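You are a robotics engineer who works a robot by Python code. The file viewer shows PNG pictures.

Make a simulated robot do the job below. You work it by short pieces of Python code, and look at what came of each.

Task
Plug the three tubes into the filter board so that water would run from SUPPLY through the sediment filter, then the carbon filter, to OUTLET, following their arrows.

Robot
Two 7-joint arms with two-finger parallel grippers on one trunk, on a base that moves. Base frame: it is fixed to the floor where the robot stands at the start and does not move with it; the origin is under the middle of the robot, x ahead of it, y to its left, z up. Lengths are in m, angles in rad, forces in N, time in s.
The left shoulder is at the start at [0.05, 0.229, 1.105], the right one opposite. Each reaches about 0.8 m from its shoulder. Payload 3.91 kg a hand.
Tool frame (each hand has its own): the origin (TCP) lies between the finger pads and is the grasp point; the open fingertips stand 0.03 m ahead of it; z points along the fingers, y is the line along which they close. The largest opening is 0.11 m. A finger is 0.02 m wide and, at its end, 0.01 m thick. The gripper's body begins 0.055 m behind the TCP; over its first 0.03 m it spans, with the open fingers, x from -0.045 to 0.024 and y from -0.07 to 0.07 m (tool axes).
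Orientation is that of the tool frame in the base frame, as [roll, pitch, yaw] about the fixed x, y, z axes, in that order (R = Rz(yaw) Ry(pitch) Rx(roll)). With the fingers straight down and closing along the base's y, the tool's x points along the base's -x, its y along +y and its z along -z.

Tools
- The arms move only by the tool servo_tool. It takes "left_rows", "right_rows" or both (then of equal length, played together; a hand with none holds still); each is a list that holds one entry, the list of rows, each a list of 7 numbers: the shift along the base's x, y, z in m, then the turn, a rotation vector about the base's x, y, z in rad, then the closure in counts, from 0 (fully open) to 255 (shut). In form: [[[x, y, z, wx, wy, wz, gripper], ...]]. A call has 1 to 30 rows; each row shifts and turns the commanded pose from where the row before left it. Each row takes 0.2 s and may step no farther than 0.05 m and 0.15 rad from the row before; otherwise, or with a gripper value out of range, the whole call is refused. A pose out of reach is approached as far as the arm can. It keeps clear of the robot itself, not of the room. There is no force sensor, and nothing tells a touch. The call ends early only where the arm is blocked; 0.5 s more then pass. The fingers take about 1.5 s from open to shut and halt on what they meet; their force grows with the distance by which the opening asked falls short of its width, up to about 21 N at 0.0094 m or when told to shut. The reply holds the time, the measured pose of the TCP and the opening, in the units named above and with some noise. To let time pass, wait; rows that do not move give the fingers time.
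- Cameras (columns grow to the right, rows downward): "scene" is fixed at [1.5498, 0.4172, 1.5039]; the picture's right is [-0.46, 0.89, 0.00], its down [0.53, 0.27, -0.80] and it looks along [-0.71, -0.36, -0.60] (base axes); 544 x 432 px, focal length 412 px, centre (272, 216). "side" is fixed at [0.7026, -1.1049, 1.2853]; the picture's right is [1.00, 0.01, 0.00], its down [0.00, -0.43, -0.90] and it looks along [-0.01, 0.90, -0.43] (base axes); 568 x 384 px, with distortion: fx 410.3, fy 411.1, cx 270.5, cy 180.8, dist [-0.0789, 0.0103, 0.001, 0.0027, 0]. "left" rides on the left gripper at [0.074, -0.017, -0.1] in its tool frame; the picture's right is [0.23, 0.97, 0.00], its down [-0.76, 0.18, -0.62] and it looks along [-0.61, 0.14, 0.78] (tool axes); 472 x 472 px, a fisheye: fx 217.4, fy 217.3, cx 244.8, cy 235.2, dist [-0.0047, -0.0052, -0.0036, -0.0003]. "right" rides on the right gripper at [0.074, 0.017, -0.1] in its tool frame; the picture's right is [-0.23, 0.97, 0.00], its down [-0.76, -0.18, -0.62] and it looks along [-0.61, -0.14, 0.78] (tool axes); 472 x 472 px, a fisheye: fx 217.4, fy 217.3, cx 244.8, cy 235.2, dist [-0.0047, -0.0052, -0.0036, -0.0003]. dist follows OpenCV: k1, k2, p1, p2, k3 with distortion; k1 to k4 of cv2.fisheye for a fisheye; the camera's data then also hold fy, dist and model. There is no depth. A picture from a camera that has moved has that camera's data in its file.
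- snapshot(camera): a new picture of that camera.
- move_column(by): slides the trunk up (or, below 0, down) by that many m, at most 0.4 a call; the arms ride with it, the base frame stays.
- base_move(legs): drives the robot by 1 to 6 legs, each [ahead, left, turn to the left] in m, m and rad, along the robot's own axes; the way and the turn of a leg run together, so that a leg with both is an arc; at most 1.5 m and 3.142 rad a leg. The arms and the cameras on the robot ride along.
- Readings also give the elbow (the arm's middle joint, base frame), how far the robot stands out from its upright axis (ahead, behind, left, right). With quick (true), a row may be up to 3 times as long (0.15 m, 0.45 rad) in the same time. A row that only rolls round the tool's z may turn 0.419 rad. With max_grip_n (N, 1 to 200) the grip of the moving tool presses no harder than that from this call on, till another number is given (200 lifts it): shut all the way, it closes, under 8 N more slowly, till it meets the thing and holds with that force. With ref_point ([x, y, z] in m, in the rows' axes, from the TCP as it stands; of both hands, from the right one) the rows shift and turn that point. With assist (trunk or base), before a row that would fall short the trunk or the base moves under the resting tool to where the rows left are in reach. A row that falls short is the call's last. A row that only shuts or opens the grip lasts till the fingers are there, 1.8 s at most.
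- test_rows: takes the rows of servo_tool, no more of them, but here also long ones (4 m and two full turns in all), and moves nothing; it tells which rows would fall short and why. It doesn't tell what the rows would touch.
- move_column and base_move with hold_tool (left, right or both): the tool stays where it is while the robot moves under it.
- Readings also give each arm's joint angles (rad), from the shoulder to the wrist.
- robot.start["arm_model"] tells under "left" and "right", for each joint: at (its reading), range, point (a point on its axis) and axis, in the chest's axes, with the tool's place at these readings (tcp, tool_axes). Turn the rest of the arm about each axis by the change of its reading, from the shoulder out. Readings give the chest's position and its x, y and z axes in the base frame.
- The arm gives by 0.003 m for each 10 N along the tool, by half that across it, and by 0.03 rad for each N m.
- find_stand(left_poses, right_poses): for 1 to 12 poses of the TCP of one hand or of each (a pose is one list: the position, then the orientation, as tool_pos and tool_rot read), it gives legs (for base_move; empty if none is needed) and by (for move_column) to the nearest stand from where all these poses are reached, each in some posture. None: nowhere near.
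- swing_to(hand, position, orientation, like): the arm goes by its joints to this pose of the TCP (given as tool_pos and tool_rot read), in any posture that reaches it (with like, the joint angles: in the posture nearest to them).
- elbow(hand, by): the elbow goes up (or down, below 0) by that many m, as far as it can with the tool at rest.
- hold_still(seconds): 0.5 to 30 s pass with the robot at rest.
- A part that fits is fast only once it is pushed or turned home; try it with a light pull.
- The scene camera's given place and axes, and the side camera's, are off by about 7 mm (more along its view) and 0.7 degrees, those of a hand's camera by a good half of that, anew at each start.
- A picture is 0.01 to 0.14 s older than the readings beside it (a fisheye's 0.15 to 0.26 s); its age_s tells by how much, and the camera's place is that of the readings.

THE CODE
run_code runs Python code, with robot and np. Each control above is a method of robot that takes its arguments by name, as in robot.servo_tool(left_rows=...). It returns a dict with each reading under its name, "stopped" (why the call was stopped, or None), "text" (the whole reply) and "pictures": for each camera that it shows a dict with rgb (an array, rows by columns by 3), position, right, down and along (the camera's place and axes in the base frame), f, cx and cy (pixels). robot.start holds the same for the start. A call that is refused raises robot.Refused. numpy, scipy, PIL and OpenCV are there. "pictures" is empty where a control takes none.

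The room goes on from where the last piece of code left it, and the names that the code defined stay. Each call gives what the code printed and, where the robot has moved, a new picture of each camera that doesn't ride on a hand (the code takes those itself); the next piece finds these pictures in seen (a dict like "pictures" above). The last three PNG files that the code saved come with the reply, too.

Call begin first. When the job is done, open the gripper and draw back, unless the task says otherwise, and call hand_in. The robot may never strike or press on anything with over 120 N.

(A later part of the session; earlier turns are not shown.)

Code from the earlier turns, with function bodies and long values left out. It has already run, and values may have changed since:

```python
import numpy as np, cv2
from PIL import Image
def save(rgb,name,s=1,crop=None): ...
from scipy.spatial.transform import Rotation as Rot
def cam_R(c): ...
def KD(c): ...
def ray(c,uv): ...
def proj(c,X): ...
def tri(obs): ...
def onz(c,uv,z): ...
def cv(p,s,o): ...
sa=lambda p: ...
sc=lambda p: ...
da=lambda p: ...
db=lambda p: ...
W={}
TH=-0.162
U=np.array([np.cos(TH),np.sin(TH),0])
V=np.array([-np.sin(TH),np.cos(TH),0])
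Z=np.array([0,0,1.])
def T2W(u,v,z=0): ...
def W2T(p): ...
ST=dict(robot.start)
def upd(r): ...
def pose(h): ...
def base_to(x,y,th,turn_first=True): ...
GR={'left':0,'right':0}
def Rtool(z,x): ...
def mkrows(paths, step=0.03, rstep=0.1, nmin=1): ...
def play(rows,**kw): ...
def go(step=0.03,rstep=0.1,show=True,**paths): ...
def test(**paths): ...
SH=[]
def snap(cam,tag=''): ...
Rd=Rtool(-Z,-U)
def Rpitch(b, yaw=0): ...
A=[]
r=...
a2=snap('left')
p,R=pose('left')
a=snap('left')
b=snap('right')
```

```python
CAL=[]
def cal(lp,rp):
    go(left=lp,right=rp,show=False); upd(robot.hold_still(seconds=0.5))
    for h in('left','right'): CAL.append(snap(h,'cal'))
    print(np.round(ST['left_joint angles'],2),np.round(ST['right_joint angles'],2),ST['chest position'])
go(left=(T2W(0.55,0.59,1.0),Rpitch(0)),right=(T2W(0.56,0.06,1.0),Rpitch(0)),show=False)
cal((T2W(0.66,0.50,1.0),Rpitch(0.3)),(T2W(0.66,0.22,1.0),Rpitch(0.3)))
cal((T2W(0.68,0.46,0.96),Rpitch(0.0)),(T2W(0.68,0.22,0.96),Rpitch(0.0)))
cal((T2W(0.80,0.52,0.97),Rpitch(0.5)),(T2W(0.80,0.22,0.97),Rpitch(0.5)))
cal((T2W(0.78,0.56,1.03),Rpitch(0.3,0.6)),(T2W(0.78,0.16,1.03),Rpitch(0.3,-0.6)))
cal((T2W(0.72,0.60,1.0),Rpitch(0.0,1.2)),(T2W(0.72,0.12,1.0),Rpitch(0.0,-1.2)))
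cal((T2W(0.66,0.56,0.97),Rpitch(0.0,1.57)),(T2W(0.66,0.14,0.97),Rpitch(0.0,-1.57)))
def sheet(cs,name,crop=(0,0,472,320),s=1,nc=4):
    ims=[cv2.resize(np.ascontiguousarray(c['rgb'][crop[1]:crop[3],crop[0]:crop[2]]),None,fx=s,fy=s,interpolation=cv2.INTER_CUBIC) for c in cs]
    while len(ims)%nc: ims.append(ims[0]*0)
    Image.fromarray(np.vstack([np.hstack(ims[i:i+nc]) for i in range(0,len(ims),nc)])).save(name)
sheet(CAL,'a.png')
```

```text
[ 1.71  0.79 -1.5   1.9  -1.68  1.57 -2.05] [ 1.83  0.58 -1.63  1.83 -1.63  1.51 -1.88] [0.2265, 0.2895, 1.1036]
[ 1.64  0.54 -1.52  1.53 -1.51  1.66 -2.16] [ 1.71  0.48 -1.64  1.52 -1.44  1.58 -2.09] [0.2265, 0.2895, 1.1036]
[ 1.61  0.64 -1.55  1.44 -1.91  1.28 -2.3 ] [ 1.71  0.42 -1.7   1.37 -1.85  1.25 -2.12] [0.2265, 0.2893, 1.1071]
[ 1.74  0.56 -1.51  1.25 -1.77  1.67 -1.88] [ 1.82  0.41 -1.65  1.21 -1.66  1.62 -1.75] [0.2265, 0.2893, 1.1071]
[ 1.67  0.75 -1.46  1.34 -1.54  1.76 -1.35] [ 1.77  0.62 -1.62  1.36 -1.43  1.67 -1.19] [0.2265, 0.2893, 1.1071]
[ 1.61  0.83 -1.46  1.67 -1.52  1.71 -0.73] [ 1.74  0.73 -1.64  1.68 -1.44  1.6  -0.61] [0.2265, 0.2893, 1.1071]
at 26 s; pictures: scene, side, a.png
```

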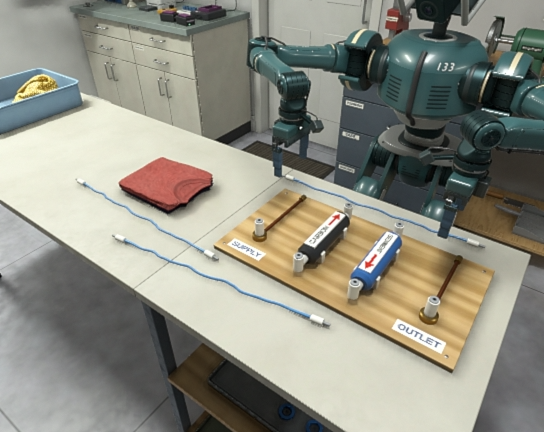

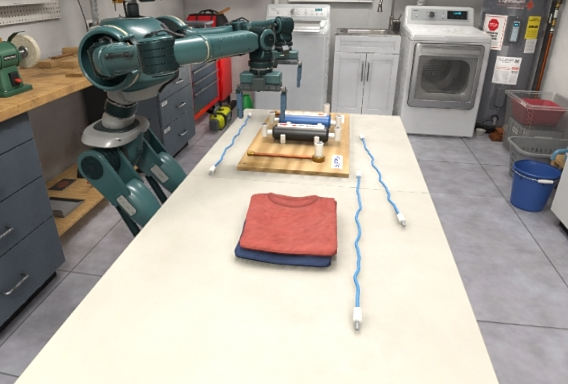

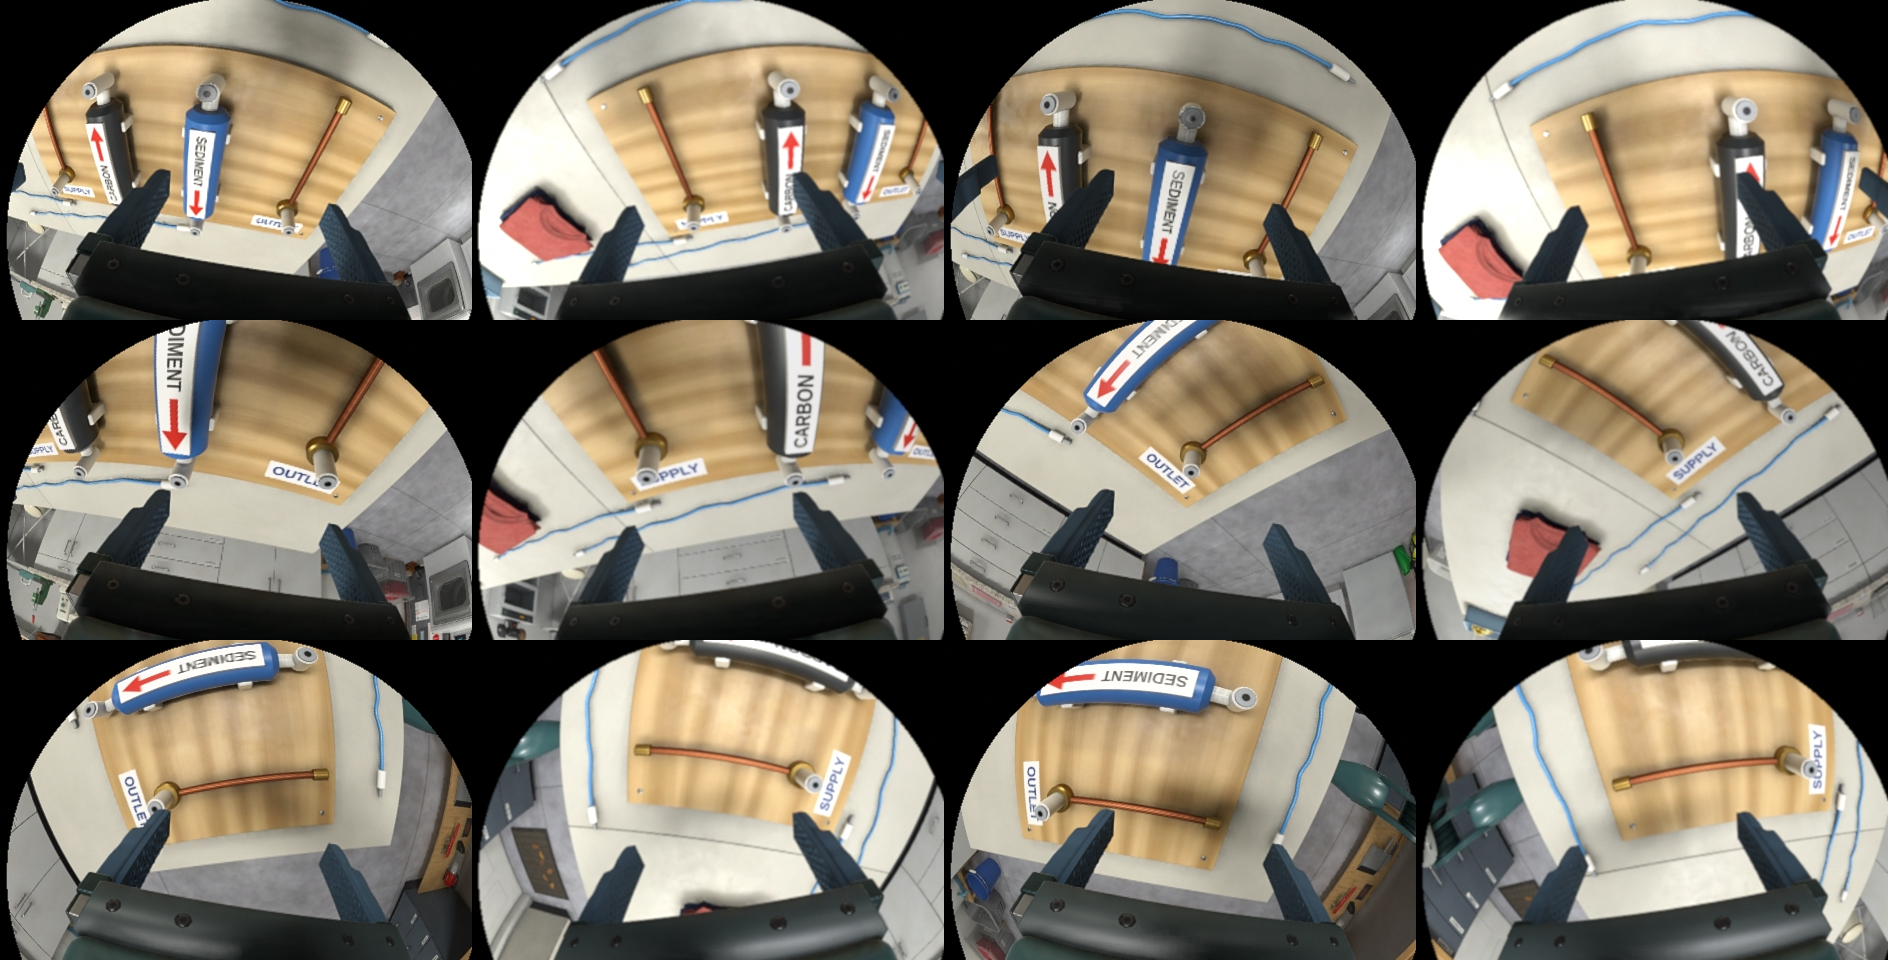

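```python
def hd(psi): return U*np.cos(psi)+V*np.sin(psi)
def Rins(a,psi):
    d=hd(psi); return Rtool(d*np.cos(a)-Z*np.sin(a),d*np.sin(a)+Z*np.cos(a))
def Rgr(a,s):
    s=np.array(s,float); s/=np.linalg.norm(s); return Rtool(-Z*np.cos(a)+s*np.sin(a),-s*np.cos(a)-Z*np.sin(a))
d2r=np.pi/180
seq=[((T2W(0.66,0.56,1.0),Rins(50*d2r,-70*d2r)),(T2W(0.66,0.14,1.0),Rins(50*d2r,70*d2r))),
((T2W(0.64,0.50,0.97),Rins(30*d2r,-60*d2r)),(T2W(0.78,0.14,0.97),Rins(30*d2r,45*d2r))),
((T2W(0.80,0.58,0.97),Rins(25*d2r,-40*d2r)),(T2W(0.63,0.26,0.97),Rins(25*d2r,45*d2r))),
((T2W(0.84,0.50,0.96),Rins(25*d2r,-20*d2r)),(T2W(0.84,0.25,0.96),Rins(25*d2r,20*d2r))),
((T2W(0.74,0.50,1.05),Rins(30*d2r,-20*d2r)),(T2W(0.74,0.24,1.05),Rins(30*d2r,20*d2r)))]
r=test(left=[s[0] for s in seq],right=[s[1] for s in seq])
if 'every row' in r['text']:
    for s in seq: cal(*s)
    sheet(CAL[12:],'a.png')
```

```text
every row is in reach
[ 1.39  1.15 -1.23  1.8  -1.2   1.19 -0.64] [ 1.54  1.08 -1.42  1.86 -1.22  1.08 -0.51] [0.2265, 0.2893, 1.1071]
[ 1.16  1.26 -1.25  2.07 -1.29  0.57 -0.49] [ 1.39  0.97 -1.46  1.66 -1.51  0.5  -0.18] [0.2268, 0.2896, 1.1085]
[ 1.23  1.03 -1.26  1.53 -1.28  0.5  -0.51] [ 1.17  0.97 -1.37  2.3  -2.6   0.7   0.89] [0.2262, 0.2889, 1.1049]
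[ 1.22  0.77 -1.29  1.59 -2.52  0.64  0.78] [ 1.25  0.53 -1.32  1.54 -2.68  0.78  0.94] [0.2262, 0.2889, 1.105]
[ 1.39  0.96 -1.22  2.01 -2.29  0.99  0.82] [ 1.4   0.69 -1.24  1.98 -2.45  1.18  0.99] [0.227, 0.289, 1.1083]
at 37 s; pictures: scene, side, a.png
```

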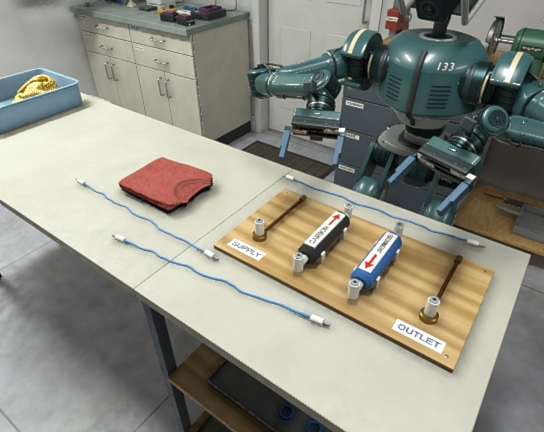

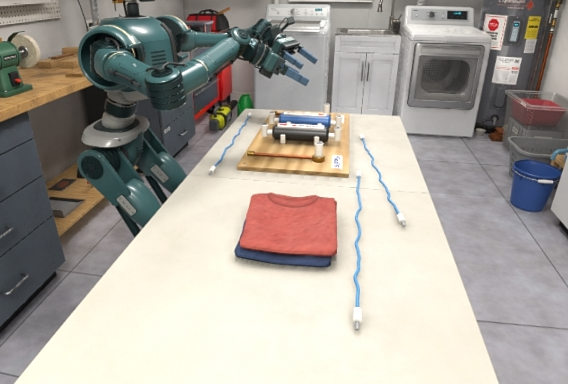

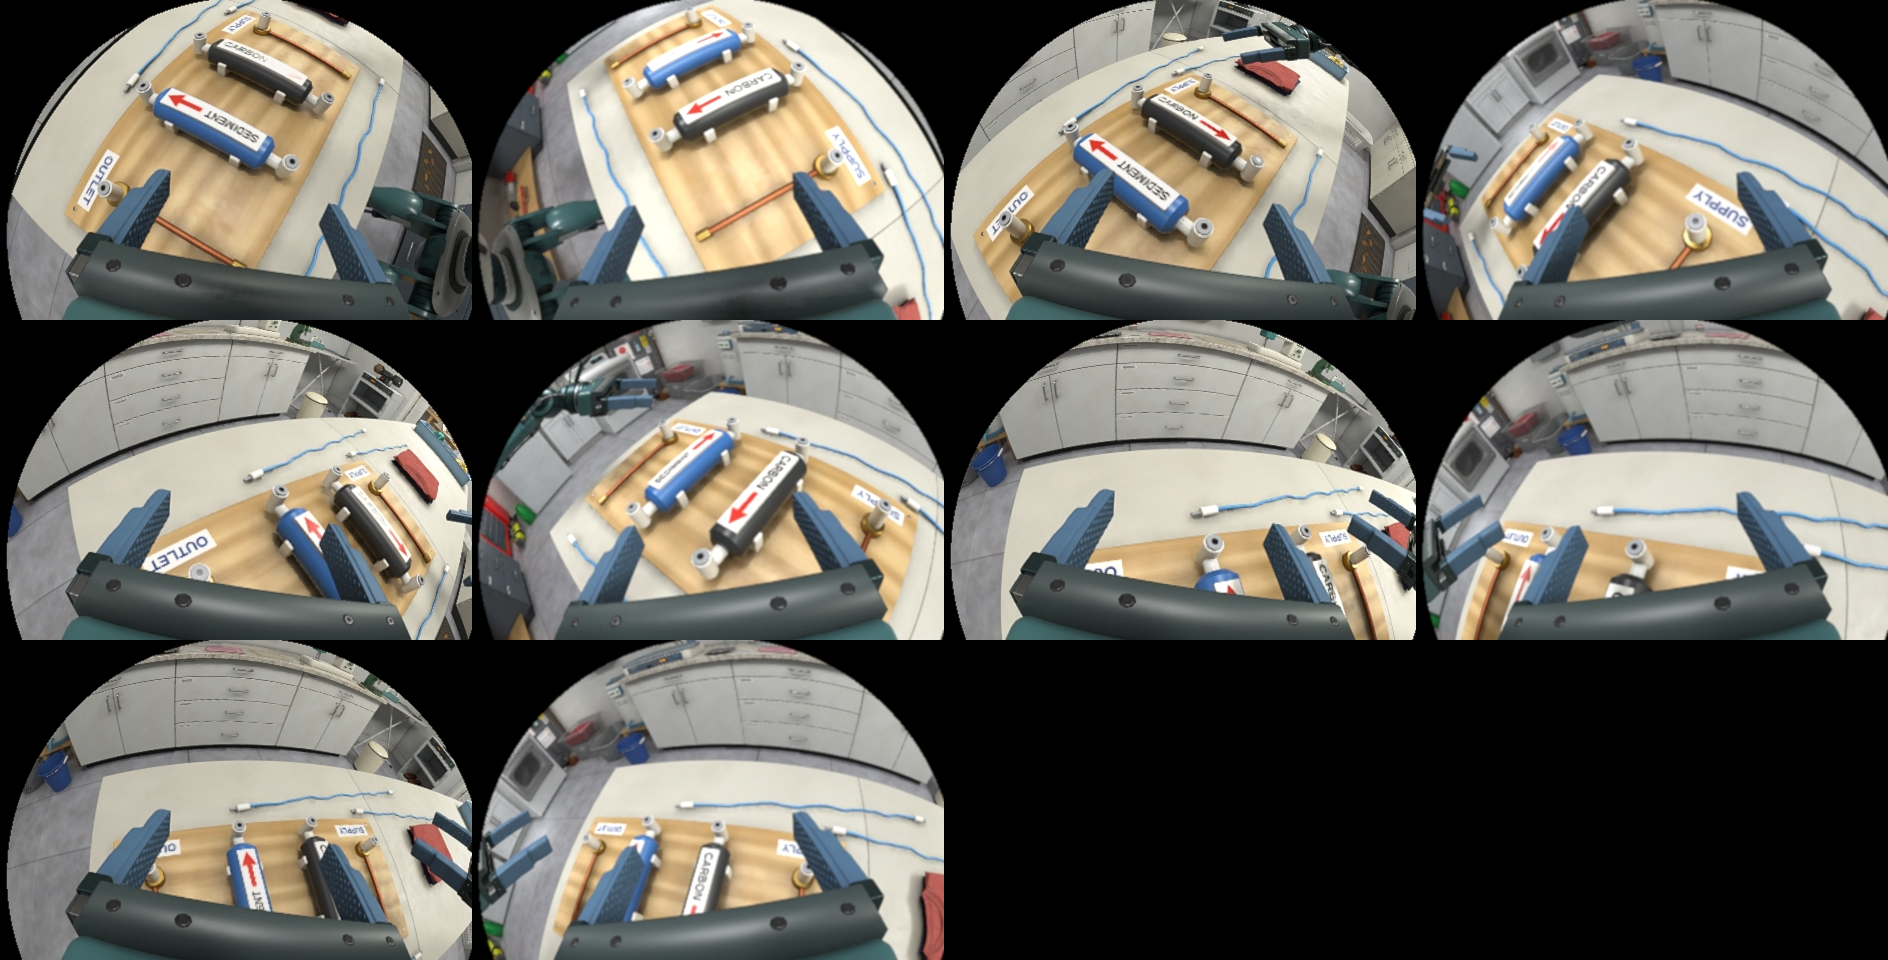

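```python
PN=['supply','c_in','c_out','s_in','s_out','outlet']
PW={k:W[k].copy() for k in PN}
def rectify(c,X,half=0.02,res=0.00025,e1=U,e2=V):
    n=int(round(half/res)); g=(np.arange(-n,n+1))*res
    A,B=np.meshgrid(g,g,indexing='xy')
    pts=X+A[...,None]*e1-B[...,None]*e2
    uv=proj(c,pts.reshape(-1,3)).reshape(2*n+1,2*n+1,2).astype(np.float32)
    return cv2.remap(np.ascontiguousarray(c['rgb']),uv[...,0],uv[...,1],cv2.INTER_CUBIC),pts
def findport(c,X,search=0.009,res=0.00025):
    im,pts=rectify(c,X,0.008+search,res)
    g=im.astype(np.float32).mean(2)
    m=int(0.0065/res); yy,xx=np.mgrid[-m:m+1,-m:m+1]*res; rr=np.hypot(xx,yy)
    dist=np.linalg.norm(X-c['position']); sg=max(dist/217*0.8/res,1)
    T=cv2.GaussianBlur(np.where(rr<0.0035,0,1).astype(np.float32),(0,0),sg)
    M=(rr<0.0065).astype(np.float32)
    Tz=(T-(T*M).sum()/M.sum())*M
    num=cv2.matchTemplate(g,Tz,cv2.TM_CCORR); s1=cv2.matchTemplate(g,M,cv2.TM_CCORR); s2=cv2.matchTemplate(g*g,M,cv2.TM_CCORR)
    sc_=num/np.sqrt(np.maximum(s2-s1*s1/M.sum(),1e-3)*(Tz**2).sum())
    amp=num/(Tz**2).sum()
    sc2=np.where(amp>25,sc_,0)
    j,i=np.unravel_index(np.argmax(sc2),sc2.shape)
    Xp=pts[j+m,i+m]
    im=im.copy(); cv2.circle(im,(int(i+m),int(j+m)),int(0.0085/res),(255,0,0),1)
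    return proj(c,Xp),float(sc2[j,i]),Xp,im
OBS=[];tiles=[]
for c in CAL+[SH[0],SH[1]]:
    for k in PN:
        uv=proj(c,PW[k]); dist=np.linalg.norm(PW[k]-c['position'])
        if np.hypot(uv[0]-244.8,uv[1]-235.2)>228 or uv[1]>275 or dist>0.36: continue
        uv2,s,Xp,im=findport(c,PW[k])
        if s>0.8:
            cv2.putText(im,f"{len(OBS)} {s:.2f}",(2,12),0,0.4,(0,255,0),1)
            OBS.append((c,k,uv2,s));tiles.append(im)
def tile(tiles,name,nc=12):
    tiles=list(tiles)
    while len(tiles)%nc: tiles.append(tiles[0]*0)
    Image.fromarray(np.vstack([np.hstack(tiles[i:i+nc]) for i in range(0,len(tiles),nc)])).save(name)
tile(tiles,'a.png');print(len(OBS))
```

```text
41
at 37 s; pictures: a.png
```

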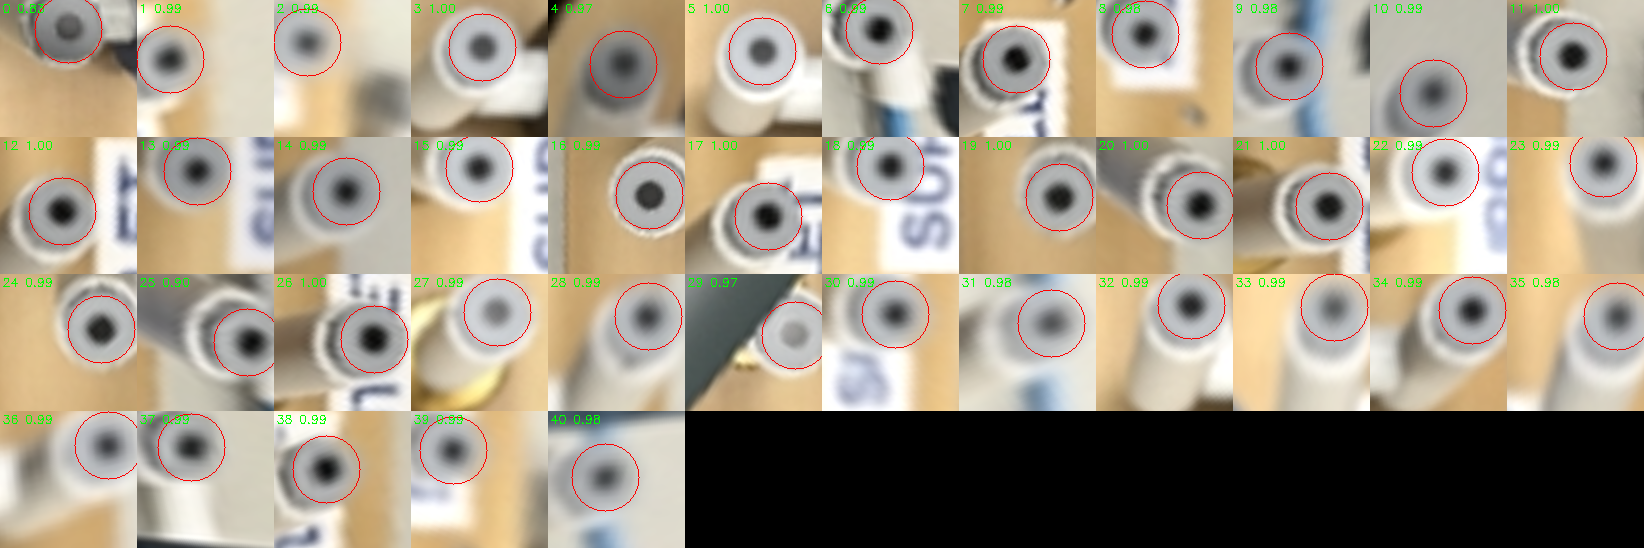

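```python
from scipy.optimize import least_squares
NOM={}
for h in('left','right'):
    ts=[];Rs=[]
    for c in CAL:
        if c['cam']==h:
            p,R=c['tool'];ts.append(R.T@(c['position']-p));Rs.append(R.T@cam_R(c))
    print(h,np.mean(ts,0),np.std(ts,0),np.std([Rot.from_matrix(x@Rs[0].T).as_rotvec() for x in Rs],0))
    NOM[h]=(np.mean(ts,0),Rot.from_matrix(Rs).mean().as_matrix())
CORR={'left':np.zeros(6),'right':np.zeros(6)}
def toolof(c):
    t,Rc=NOM[c['cam']]; R=cam_R(c)@Rc.T; return c['position']-R@t,R
def fix(c,corr=None):
    h=c['cam']; x=(corr or CORR)[h]; p,R=toolof(c); t,Rc=NOM[h]
    Rw=R@Rot.from_rotvec(x[3:]).as_matrix()@Rc
    d=dict(c); d['position']=p+R@(t+x[:3]); d['right'],d['down'],d['along']=Rw.T; d['tool']=(p,R)
    return d
def BA(OBS,verbose=True):
    def res(x):
        corr={'left':x[:6],'right':x[6:12]};Pp={k:x[12+3*i:15+3*i] for i,k in enumerate(PN)}
        fc={}
        out=[]
        for c,k,uv,s in OBS:
            if c['id'] not in fc: fc[c['id']]=fix(c,corr)
            out+=list(proj(fc[c['id']],Pp[k])-uv)
        return np.r_[out,x[0:3]/0.01,x[6:9]/0.01,x[3:6]/0.02,x[9:12]/0.02]
    x0=np.r_[CORR['left'],CORR['right'],np.concatenate([PW[k] for k in PN])]
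    s=least_squares(res,x0,loss='soft_l1',f_scale=0.7,x_scale=0.001)
    x=s.x;CORR['left']=x[:6];CORR['right']=x[6:12]
    for i,k in enumerate(PN): PW[k]=x[12+3*i:15+3*i]
    e=res(x)[:-12].reshape(-1,2)
    if verbose:
        print(CORR); print({k:W2T(v) for k,v in PW.items()}); print('rms',np.sqrt((e**2).mean()))
    return e
e=BA(OBS)
OBS=[];tiles=[]
for c in CAL+[SH[0],SH[1]]:
    f=fix(c)
    for k in PN:
        uv=proj(f,PW[k]); dist=np.linalg.norm(PW[k]-f['position'])
        if np.hypot(uv[0]-244.8,uv[1]-235.2)>228 or uv[1]>275 or dist>0.4: continue
        uv2,s,Xp,im=findport(f,PW[k],0.006)
        if s>0.93:
            cv2.putText(im,f"{len(OBS)} {s:.2f}",(2,12),0,0.4,(0,255,0),1)
            OBS.append((c,k,uv2,s));tiles.append(im)
tile(tiles,'a.png');print(len(OBS))
e=BA(OBS)
for (c,k,uv,s),ee in zip(OBS,e): print(c['id'],c['cam'],k,np.round(ee,2),end=' | ')
```

```text
left [ 0.0734 -0.0183 -0.1009] [0.0015 0.0006 0.0012] [0.0012 0.0012 0.0009]
right [ 0.0729  0.0173 -0.1002] [0.0007 0.0011 0.0008] [0.0011 0.001  0.0012]
{'left': array([-0.0041, -0.0009,  0.0001,  0.0015, -0.0079,  0.005 ]), 'right': array([-0.0035,  0.0017,  0.0003,  0.0017, -0.002 , -0.0044])}
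{'supply': array([0.8269, 0.1555, 0.8716]), 'c_in': array([0.8781, 0.3051, 0.8725]), 'c_out': array([0.6381, 0.3067, 0.8724]), 's_in': array([0.6399, 0.4463, 0.8727]), 's_out': array([0.8797, 0.4454, 0.873 ]), 'outlet': array([0.8305, 0.5958, 0.8736])}
rms 0.4223380393924596
55
{'left': array([-0.0032, -0.0007,  0.0002,  0.0011, -0.0115,  0.0101]), 'right': array([-0.0038,  0.0018,  0.0005,  0.0012, -0.0012, -0.004 ])}
{'supply': array([0.8271, 0.1556, 0.8715]), 'c_in': array([0.8787, 0.3052, 0.8723]), 'c_out': array([0.6386, 0.3066, 0.8726]), 's_in': array([0.6399, 0.4465, 0.8727]), 's_out': array([0.8805, 0.4452, 0.8729]), 'outlet': array([0.8312, 0.5958, 0.8737])}
rms 0.5303641304025737
6 left c_out [-0.14 -0.06] | 6 left s_out [0.31 0.24] | 6 left outlet [0.15 0.42] | 7 right supply [0.09 0.35] | 7 right c_in [0.08 0.78] | 7 right c_out [-0.61  0.48] | 7 right s_in [-0.42  0.45] | 8 left c_out [ 0.04 -1.52] | 9 right c_out [0.47 0.45] | 10 left c_in [-0.71 -1.01] | 10 left s_out [-0.9  -0.44] | 10 left outlet [-0.6  -0.26] | 11 right supply [-0.69 -0.03] | 11 right c_in [-0.13  0.42] | 11 right s_out [-0.1   0.91] | 12 left s_out [-0.43  1.35] | 12 left outlet [-0.31  1.39] | 13 right supply [-0.08 -0.04] | 13 right c_in [ 0.34 -0.1 ] | 14 left s_out [ 0.3 -0.2] | 15 right supply [-0.12  0.06] | 16 left s_in [0.08 0.1 ] | 16 left outlet [0.13 0.57] | 17 right supply [-0.25 -0.7 ] | 18 left c_out [-0.33  0.11] | 18 left s_in [-0.23 -0.06] | 18 left s_out [-0.45 -0.07] | 18 left outlet [-0.32  0.16] | 19 right supply [ 0.67 -0.08] | 19 right c_in [ 0.4  -0.48] | 19 right c_out [0.27 0.18] | 20 left s_in [0.18 0.08] | 20 left s_out [0.28 0.54] | 20 left outlet [0.53 0.37] | 21 right supply [ 0.19 -0.07] | 21 right c_in [-0.1  -0.32] | 21 right c_out [-0.12  0.36] | 22 left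 s_out [ 0.05 -0.47] | 22 left outlet [ 0.64 -0.46] | 23 right supply [-0.69 -0.59] | 23 right c_in [-0.63 -0.56] | 23 right c_out [-0.37 -0.11] | 23 right s_in [-0.34  0.08] | 24 left c_in [-0.2   1.74] | 24 left s_out [-0.07  1.33] | 25 right c_in [ 0.79 -0.36] | 25 right s_out [ 0.19 -0.45] | 26 left s_out [ 0.11 -0.  ] | 27 right c_in [0.64 0.34] | 0 left c_in [ 0.35 -1.34] | 0 left s_out [ 0.51 -0.96] | 0 left outlet [ 0.64 -0.77] | 1 right supply [-0.28 -0.28] | 1 right c_in [ 0.31 -0.31] | 1 right s_out [ 0.56 -0.06] |
at 37 s; pictures: a.png
```

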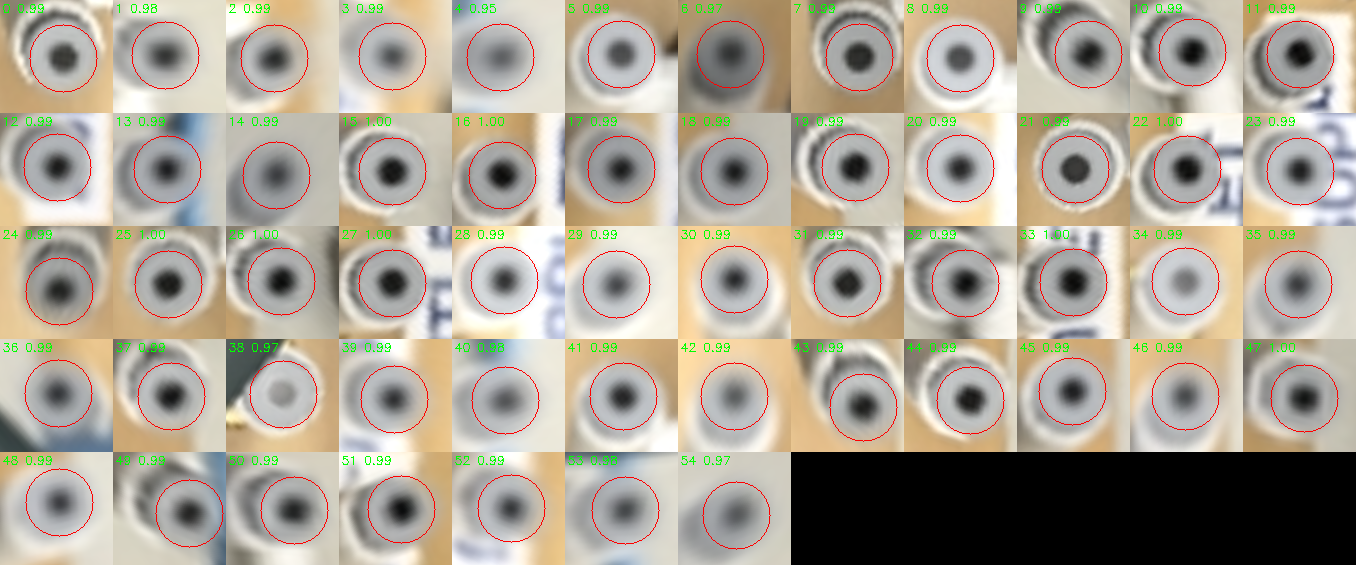

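```python
import copy
def toolof_cam(c):
    t,Rc=NOM[c['cam']]; R=cam_R(c)@Rc.T; return c['position']-R@t,R
for wgt in(0,0.5,1):
    def toolof(c):
        p1,R1=toolof_cam(c);p2,R2=c['tool']
        return p1*(1-wgt)+p2*wgt,Rot.from_rotvec(wgt*Rot.from_matrix(R2@R1.T).as_rotvec()).as_matrix()@R1
    print('w',wgt);e=BA(OBS)
for c in CAL:
    p1,R1=toolof_cam(c);p2,R2=c['tool'];print(c['id'],c['cam'],np.round((p2-p1)*1e3,1),np.round(Rot.from_matrix(R2@R1.T).as_rotvec()*1e3,1))
```

```text
w 0
{'left': array([-0.0032, -0.0007,  0.0002,  0.0011, -0.0115,  0.0101]), 'right': array([-0.0038,  0.0018,  0.0005,  0.0012, -0.0012, -0.004 ])}
{'supply': array([0.8271, 0.1556, 0.8715]), 'c_in': array([0.8787, 0.3052, 0.8723]), 'c_out': array([0.6386, 0.3066, 0.8726]), 's_in': array([0.6399, 0.4465, 0.8727]), 's_out': array([0.8805, 0.4452, 0.8729]), 'outlet': array([0.8312, 0.5958, 0.8737])}
rms 0.5303641205409388
w 0.5
{'left': array([-0.0036, -0.0006, -0.0002,  0.0002, -0.0102,  0.0094]), 'right': array([-0.0034,  0.0021,  0.0002,  0.0036, -0.0021, -0.0075])}
{'supply': array([0.8266, 0.1562, 0.8729]), 'c_in': array([0.878 , 0.3053, 0.8729]), 'c_out': array([0.6383, 0.3069, 0.8722]), 's_in': array([0.6392, 0.4467, 0.8717]), 's_out': array([0.8798, 0.4454, 0.8728]), 'outlet': array([0.8305, 0.5961, 0.8733])}
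rms 0.42413901139202587
w 1
{'left': array([-0.0037, -0.0003, -0.0004,  0.0003, -0.0097,  0.0083]), 'right': array([-0.0026,  0.0024, -0.    ,  0.0059, -0.0045, -0.0114])}
{'supply': array([0.8262, 0.1569, 0.8743]), 'c_in': array([0.8774, 0.3054, 0.8733]), 'c_out': array([0.6379, 0.3071, 0.8718]), 's_in': array([0.6385, 0.4469, 0.8708]), 's_out': array([0.8789, 0.4457, 0.8728]), 'outlet': array([0.8298, 0.5963, 0.8729])}
rms 0.5706074427798006
6 left [-1.9  0.2  0. ] [ 2.3 -1.   1. ]
7 right [-0.3 -0.1 -0.2] [-0.5 -1.1 -1. ]
8 left [-2.4  0.7 -0.9] [-0.3 -1.1  1. ]
9 right [0.6 0.7 0.2] [-1.  -1.8  1. ]
10 left [-1.8 -0.8 -0.5] [ 0.7  2.1 -0.4]
11 right [0.6 0.4 1.8] [ 0.8 -0.2 -1.9]
12 left [ 0.3  0.7 -1. ] [-0.6  0.3  0.4]
13 right [-0.2  0.1  0.8] [ 0.7 -0.3  3. ]
14 left [-1.2  0.2 -1.4] [ 0.9 -1.4  1.1]
15 right [-0.3 -0.3  0.2] [ 1.6 -0.7 -0.7]
16 left [-0.5  1.  -1.5] [-0.5  0.7  1.1]
17 right [0.6 0.2 0.7] [ 1.3  1.3 -0.1]
18 left [ 0.4  0.2 -1.6] [ 0.2 -1.4 -0.7]
19 right [ 2.1 -0.8  0.8] [-0.5  1.7  1.2]
20 left [-0.6  1.3 -0.9] [-1.6 -1.1  1.2]
21 right [ 0.5  2.8 -0.2] [1.1 0.4 0.1]
22 left [-0.4  0.4  0.8] [ 0.3 -0.6 -0.2]
23 right [-0.8  1.6 -1.3] [-0.1 -0.2  0.1]
24 left [-2.7  1.7 -1.3] [-0.2  0.6 -1.7]
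25 right [ 0.6 -0.   0.1] [-0.2 -0.4 -0.9]
26 left [-0.6  1.3  0.1] [2.6 0.6 1.1]
27 right [0.7 0.  0.2] [-1.3 -1.1 -1.3]
at 37 s; pictures: none, as the robot has not moved
```

```python
def toolof(c):
    p1,R1=toolof_cam(c);p2,R2=c['tool']
    return (p1+p2)/2,Rot.from_rotvec(0.5*Rot.from_matrix(R2@R1.T).as_rotvec()).as_matrix()@R1
LOC={'supply':(0.07,-0.22),'c_in':(0.12,-0.07),'c_out':(-0.12,-0.07),'s_in':(-0.12,0.07),'s_out':(0.12,0.07),'outlet':(0.07,0.22)}
def board(b):
    c,s=np.cos(b[3]),np.sin(b[3])
    return {k:np.array([b[0]+c*x-s*y,b[1]+s*x+c*y,b[2]]) for k,(x,y) in LOC.items()}
BD=np.r_[T2W(0.759,0.376,0.8728),TH-0.008]
def shift(f,d):
    g=dict(f);p,R=f['tool'];dR=Rot.from_rotvec(d[3:]).as_matrix()
    g['position']=p+d[:3]+dR@(f['position']-p);g['right'],g['down'],g['along']=(dR@cam_R(f)).T;g['tool']=(p+d[:3],dR@R);return g
def BA2(OBS):
    global BD
    ids=sorted({o[0]['id'] for o in OBS})
    def res(x):
        corr={'left':x[:6],'right':x[6:12]};Pp=board(x[12:16]);nu=x[16:].reshape(-1,6)
        fc={i:shift(fix(SH[i],corr),nu[j]) for j,i in enumerate(ids)}
        out=[]
        for c,k,uv,s in OBS: out+=list((proj(fc[c['id']],Pp[k])-uv)/0.15)
        return np.r_[out,x[0:3]/0.004,x[6:9]/0.004,x[3:6]/0.01,x[9:12]/0.01,(nu/np.array([5e-4]*3+[8e-4]*3)).ravel()]
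    x0=np.r_[CORR['left'],CORR['right'],BD,np.zeros(6*len(ids))]
    s=least_squares(res,x0,x_scale=0.001)
    x=s.x;CORR['left']=x[:6];CORR['right']=x[6:12];BD=x[12:16];PW.update(board(BD))
    sd=np.sqrt(np.diag(np.linalg.inv(s.jac.T@s.jac)))
    print(CORR,BD,'sd',sd[:16]*1e3,'px rms',np.sqrt((s.fun[:2*len(OBS)]**2).mean())*0.15,'nu',x[16:].reshape(-1,6).std(0))
BA2(OBS)
print({k:W2T(v) for k,v in PW.items()})
AG=25*d2r
VA=[]
def view(lp,rp,store):
    go(left=lp,right=rp,show=False); upd(robot.hold_still(seconds=0.5))
    store.append((snap('left'),snap('right')))
    print(np.round(ST['left_joint angles'],2),np.round(ST['right_joint angles'],2))
go(left=[(T2W(0.66,0.56,1.02),Rins(50*d2r,-70*d2r)),(T2W(0.58,0.58,1.0),Rgr(0,V))],right=[(T2W(0.66,0.14,1.02),Rins(50*d2r,70*d2r)),(T2W(0.58,0.08,1.0),Rgr(0,-V))])
view((T2W(0.58,0.64,0.90),Rgr(0,V)),(T2W(0.59,0.01,0.90),Rgr(0,-V)),VA)
view((T2W(0.47,0.62,0.90),Rgr(0,V)),(T2W(0.48,0.03,0.90),Rgr(0,-V)),VA)
view((T2W(0.52,0.59,0.89),Rgr(AG,V)),(T2W(0.535,0.065,0.89),Rgr(AG,-V)),VA)
sheet([v[0] for v in VA]+[v[1] for v in VA],'a.png',(100,40,400,300),2,3)
```

```text
{'left': array([-0.0039,  0.0001,  0.0002,  0.0023, -0.0098,  0.01  ]), 'right': array([-0.003 ,  0.0023, -0.0005,  0.0035, -0.003 , -0.0072])} [ 0.8097  0.2491  0.8728 -0.1698] sd [0.3701 0.3607 0.3748 0.9934 1.2477 0.7416 0.3343 0.309  0.3786 0.8446 1.1009 0.7205 0.2416 0.1337 0.3034 0.6577] px rms 0.06916566528993465 nu [0.0005 0.0005 0.0004 0.0001 0.0003 0.0003]
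{'supply': array([0.8272, 0.1559, 0.8728]), 'c_in': array([0.8784, 0.3055, 0.8728]), 'c_out': array([0.6384, 0.3074, 0.8728]), 's_in': array([0.6395, 0.4474, 0.8728]), 's_out': array([0.8795, 0.4455, 0.8728]), 'outlet': array([0.8306, 0.5959, 0.8728])}
left T [0.5789 0.5814 0.9966] err mm [-0.9  1.5 -3.4] rot [0.001 0.004 0.003] q [ 1.54  1.03 -1.29  2.   -1.48  1.81 -0.6 ] open 0.1101
right T [0.5783 0.0807 1.0002] err mm [-1.6  1.   0.2] rot [-0.006 -0.002  0.   ] q [ 1.55  1.01 -1.29  2.02 -1.47  1.82 -0.54] open 0.1101
[ 1.34  1.2  -1.35  1.99 -1.65  1.61 -0.8 ] [ 1.34  1.19 -1.35  1.96 -1.65  1.6  -0.8 ]
[ 1.27  1.43 -1.33  2.42 -1.64  1.56 -0.59] [ 1.27  1.41 -1.34  2.4  -1.65  1.56 -0.59]
[ 1.44  0.95 -1.6   2.25 -1.84  1.93 -0.3 ] [ 1.46  0.9  -1.61  2.19 -1.82  1.93 -0.29]
at 47 s; pictures: scene, side, a.png
```

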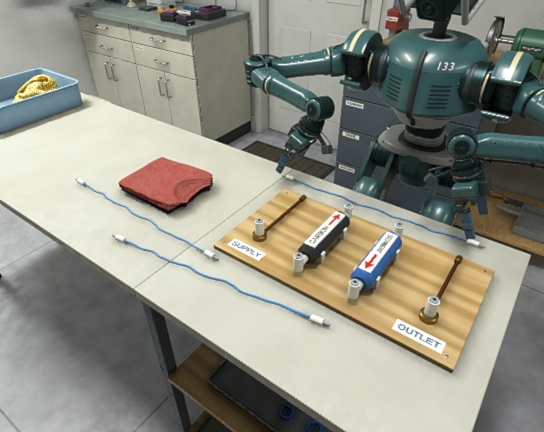

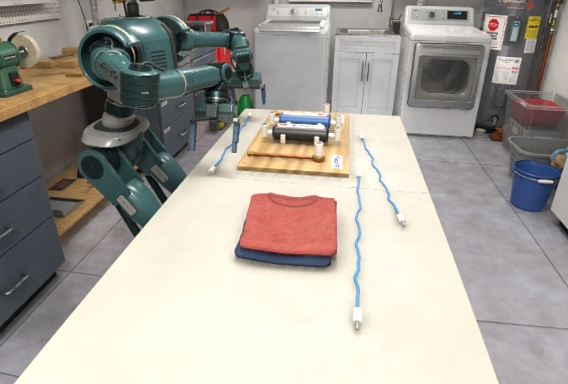

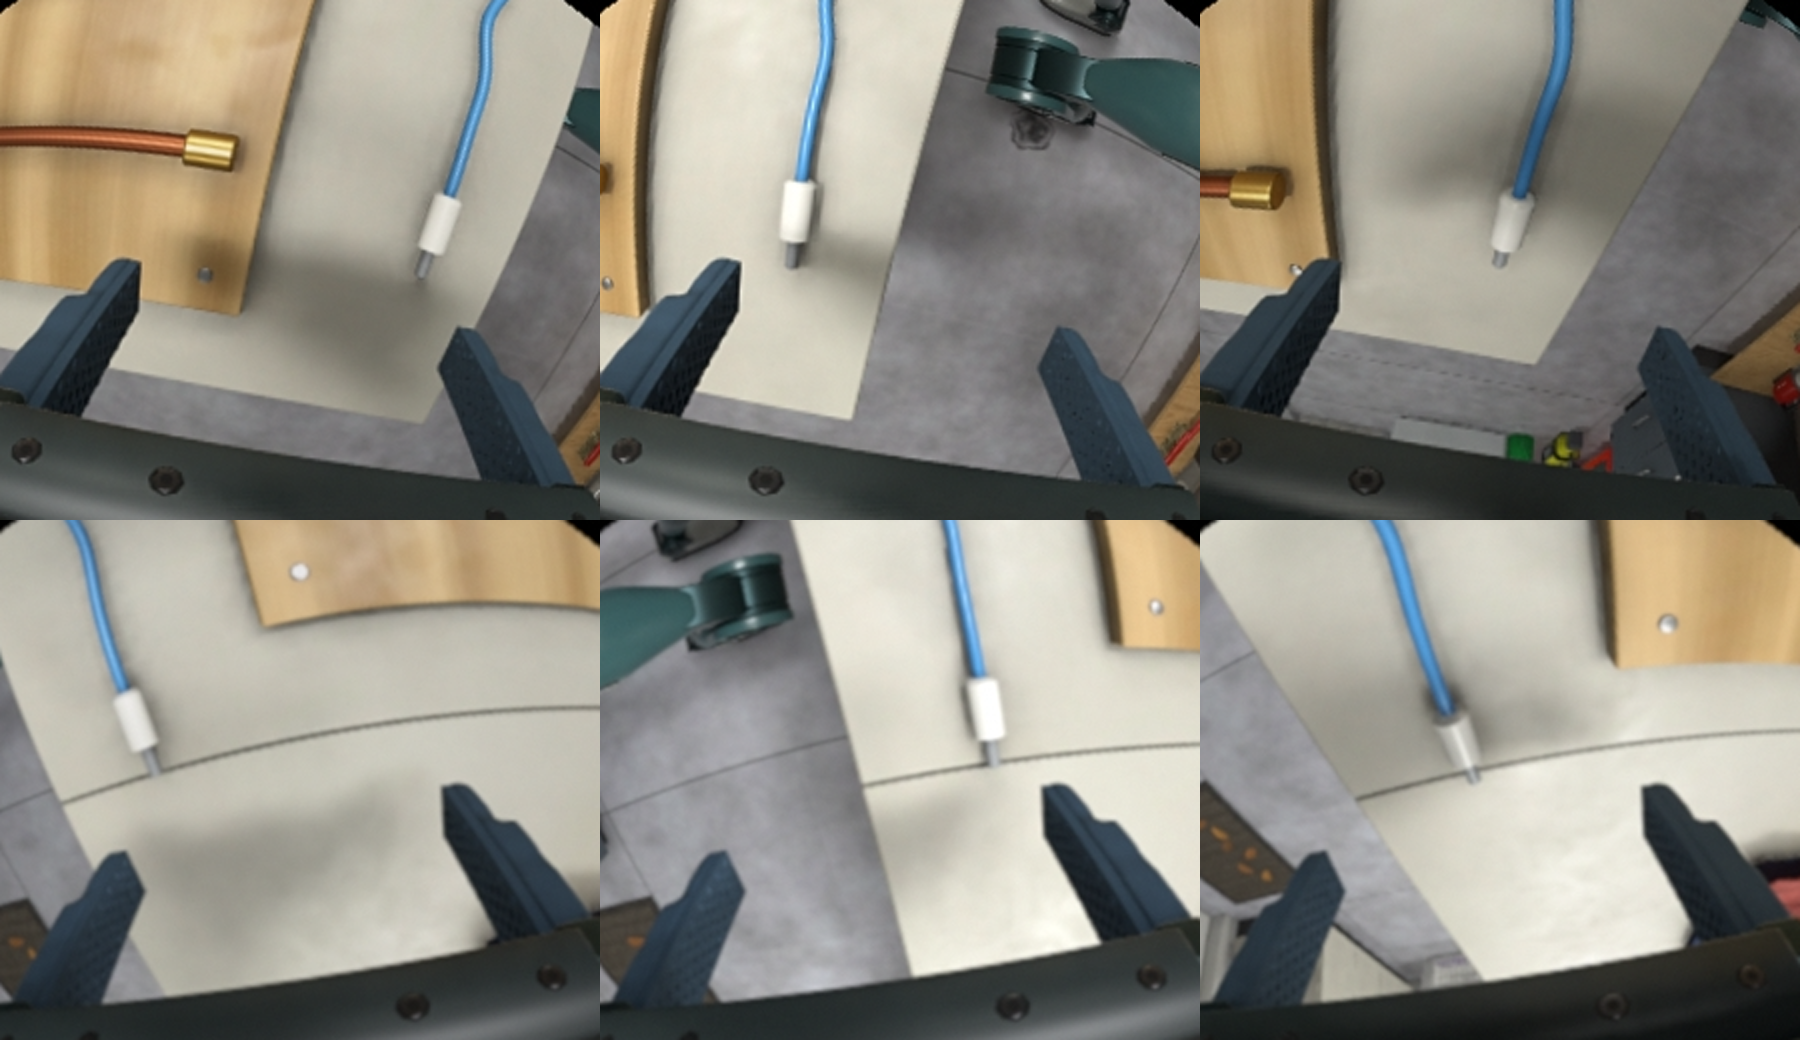

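```python
def sp(x,y):
    return cv((x%600,y%520),2,(100,40))
FL=[fix(v[0]) for v in VA];FR=[fix(v[1]) for v in VA]
for nm,F,ps in [('corner',FL,[(423,423),(852,419),(1535,364)]),('Lsleeve',FL,[(440,224),(798,212),(1512,222)]),('Ltip',FL,[(420,276),(792,266),(1499,264)]),('Lscrew',FL,[(205,274),(607,284),(1297,270)]),
   ('seam',FR,[(63,803),(863,787),(1358,800)]),('Rsleeve',FR,[(136,720),(986,709),(1455,738)]),('Rtip',FR,[(156,773),(993,765),(1476,780)]),('Rscrew',FR,[(300,572),(1156,607),(1668,623)]),('Rbcorner',FR,[(266,628),(1122,646),(1619,667)])]:
    X,e=tri([(f,sp(*p)) for f,p in zip(F,ps)]);print(nm,W2T(X),e); W[nm]=X
def grid(c,X,half=0.035,res=0.000125,e1=U,e2=V):
    im,pts=rectify(c,X,half,res,e1,e2); n=im.shape[0]//2; im=im.copy()
    for k in range(-int(half/0.005),int(half/0.005)+1):
        for j in range(-int(half/0.005),int(half/0.005)+1):
            cv2.circle(im,(n+int(round(k*0.005/res)),n+int(round(j*0.005/res))),2 if (k==0 or j==0) else 1,(255,0,0),-1)
    return im
tile([grid(f,W['Lsleeve']) for f in FL]+[grid(f,W['Rsleeve']) for f in FR],'a.png',3)
```

```text
corner [0.4727 0.7366 0.8001] [0.0002, 0.0003, 0.0005]
Lsleeve [0.519  0.6088 0.8096] [0.0, 0.0002, 0.0002]
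Ltip [0.5187 0.6372 0.8088] [0.0002, 0.0005, 0.0003]
Lscrew [0.62   0.6569 0.8171] [0.0003, 0.0004, 0.0005]
seam [0.4678 0.0223 0.7983] [0.0006, 0.0006, 0.0004]
Rsleeve [0.5303 0.0528 0.8076] [0.0005, 0.0012, 0.0015]
Rtip [0.5312 0.0247 0.8074] [0.0003, 0.0003, 0.0004]
Rscrew [0.6172 0.0973 0.8146] [0.0002, 0.0005, 0.0006]
Rbcorner [0.5988 0.0771 0.8112] [0.0004, 0.0004, 0.0002]
at 47 s; pictures: a.png
```

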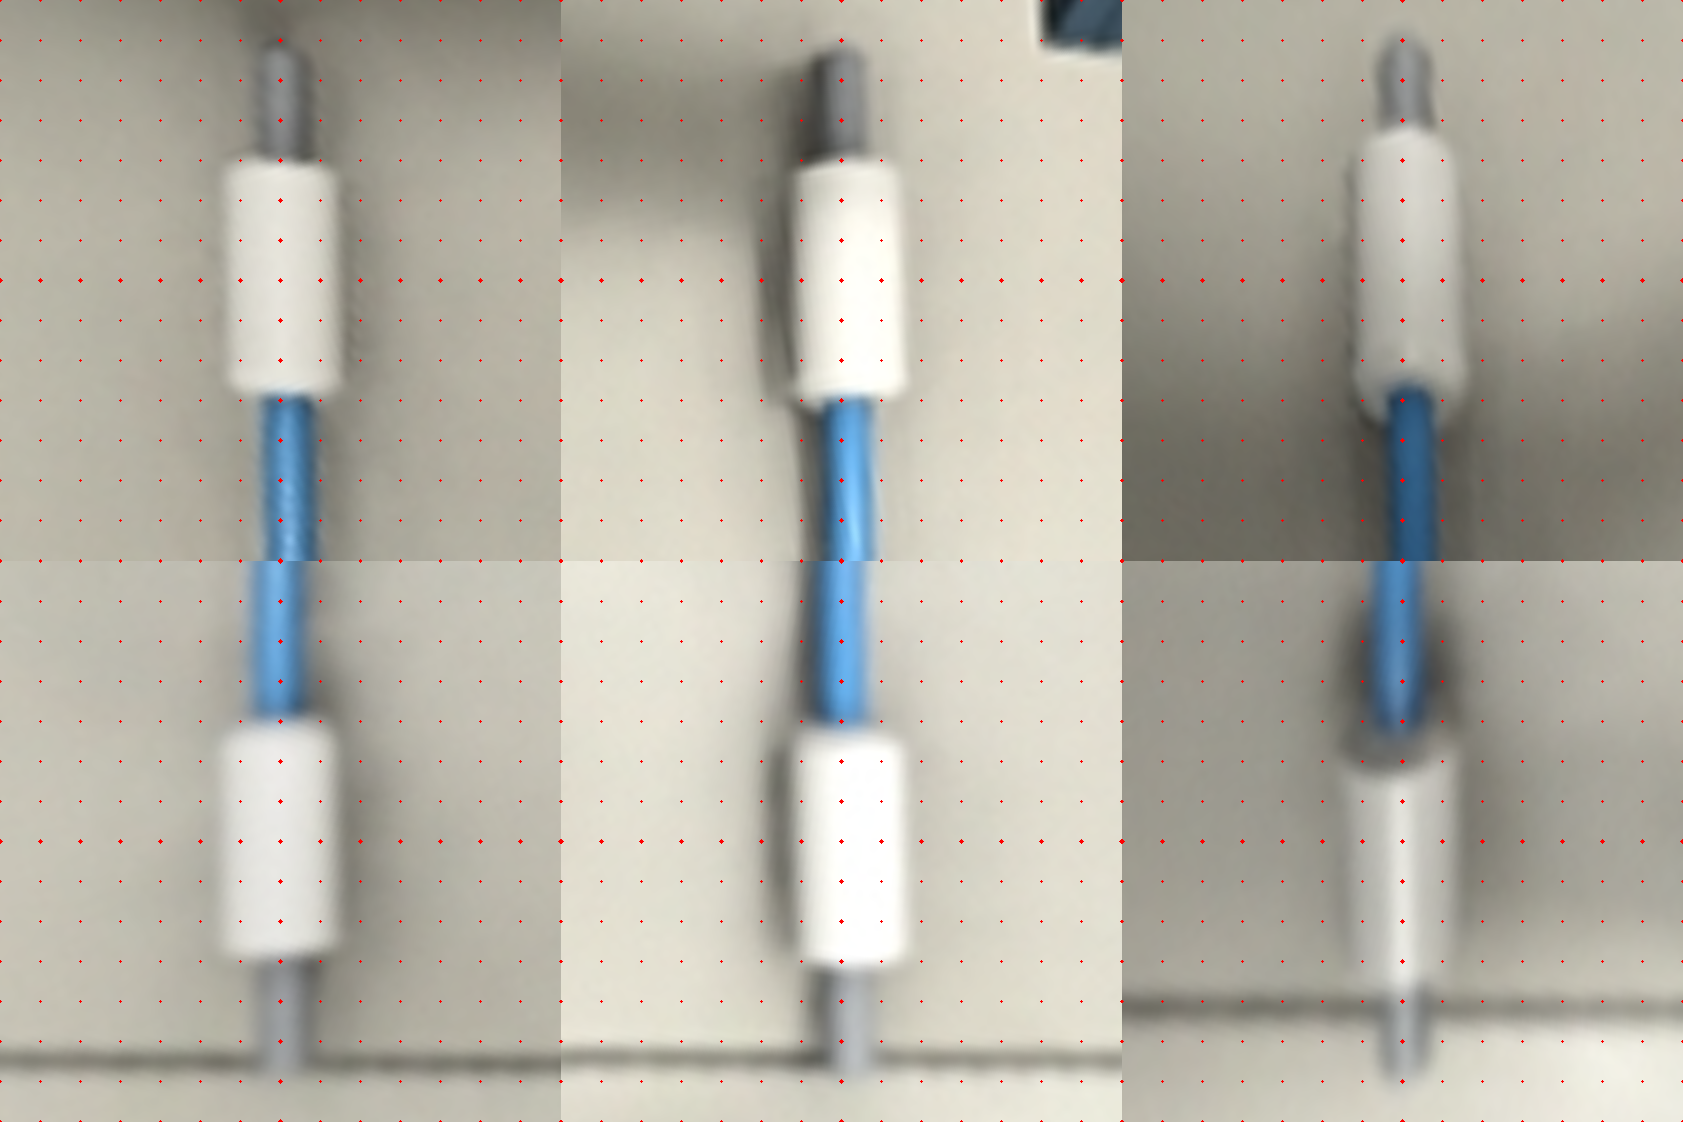

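```python
CMD={h:pose(h) for h in('left','right')}
def sync(*hs):
    for h in hs or('left','right'): CMD[h]=pose(h)
def mkrows(paths,step=0.03,rstep=0.1,nmin=1):
    hs=list(paths); cur={h:CMD[h] for h in hs}; rows={h:[] for h in hs}
    for i in range(len(paths[hs[0]])):
        ds={}; n=nmin
        for h in hs:
            p,R=paths[h][i]; p0,R0=cur[h]
            if R is None: R=R0
            if p is None: p=p0
            dp=np.array(p)-p0; dw=Rot.from_matrix(R@R0.T).as_rotvec(); ds[h]=(dp,dw); cur[h]=(np.array(p),R)
            n=max(n,int(np.ceil(np.linalg.norm(dp)/step-1e-9)),int(np.ceil(np.linalg.norm(dw)/rstep-1e-9)))
        for h in hs: rows[h]+=[[*map(float,ds[h][0]/n),*map(float,ds[h][1]/n),GR[h]]]*n
    return rows
def play(rows,**kw):
    n=len(next(iter(rows.values())))
    for i in range(0,n,30):
        r=upd(robot.servo_tool(**{h+'_rows':[rows[h][i:i+30]] for h in rows},**kw))
        if r.get('stopped'):
            print(r['text']); sync(*rows); raise RuntimeError('stopped')
        for h in rows:
            p,R=CMD[h]
            for w in rows[h][i:i+30]: p=p+np.array(w[:3]); R=Rot.from_rotvec(w[3:6]).as_matrix()@R
            CMD[h]=(p,R)
    return r
def grip(**kw):
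    f=kw.pop('force',None)
    for h,w in kw.items(): GR[h]=int(round(255*(1-w/0.11)))
    r=play({h:[[0,0,0,0,0,0,GR[h]]]*2 for h in kw},**({} if f is None else {'max_grip_n':f}))
    print({h:ST[h+'_opening'] for h in kw})
AG=18*d2r
PA={'left':(T2W(0.5195,0.6088,0.8076),T2W(-0.02,1)),'right':(T2W(0.5305,0.0525,0.8076),T2W(0.02,-1))}
PIN=np.array([-0.001,0,0.0270])   # sleeve centre in the tool frame
def gpose(P_,up=0):
    R=Rgr(AG,P_[1]); return P_[0]-R@PIN+Z*up,R
grip(left=0.04,right=0.04)
LOG=[]
for i,(up,du) in enumerate([(0.05,0),(0.04,0.01),(0.05,-0.01),(0.03,0),(0.032,0),(0.034,0),(0.05,0.005),(0.03,0)]):
    t={h:gpose(PA[h],up) for h in PA}; t={h:(p+U*du,R) for h,(p,R) in t.items()}
    go(show=False,**t)
    row=[]
    for h in PA:
        c=snap(h); p1,R1=toolof_cam(c); p2,R2=c['tool']
        row+=[*(p1-CMD[h][0]),*(p2-CMD[h][0])]
    LOG.append(row)
print(np.round(np.array(LOG)*1e3,1)); print(np.round(np.mean(LOG,0)*1e3,1))
a=fix(SH[-2]);b=fix(SH[-1])
tile([grid(a,PA['left'][0]),grid(b,PA['right'][0])],'a.png',2)
sheet([a,b],'b.png',(100,40,400,300),3,2)
```

```text
{'left': 0.0403, 'right': 0.0397}
[[ 1.1  0.4  1.8  0.7  0.2  1.5  1.  -1.1 -0.4  1.5 -0.5  1.4]
 [ 0.2  0.2  1.3 -0.1 -0.   1.6  2.5  0.5  1.4  0.7  0.4  1.2]
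 [ 1.   1.   1.4 -0.   1.5  3.   3.1 -1.2 -0.6  1.8 -1.1  0.8]
 [ 0.7  0.6  2.9  0.1  0.9  2.1  2.2 -0.9  0.1  0.3 -0.1 -0.3]
 [ 0.7 -0.2  1.2  0.  -0.8  2.3  2.2 -2.3  0.2  2.  -0.8 -0.3]
 [ 0.1  0.3  1.6  0.6 -0.2  2.3  1.9 -0.8  0.5  1.7 -0.9  0.4]
 [-0.3  1.   1.6  0.3 -0.4  3.3 -0.  -2.1 -0.   0.2  0.2 -0.2]
 [ 0.7 -0.2  0.1  0.3 -0.2 -0.4  0.3 -1.2  0.  -0.5 -1.4  1.3]]
[ 0.5  0.4  1.5  0.2  0.1  2.   1.6 -1.1  0.2  0.9 -0.6  0.6]
at 54 s; pictures: scene, side, a.png, b.png
```

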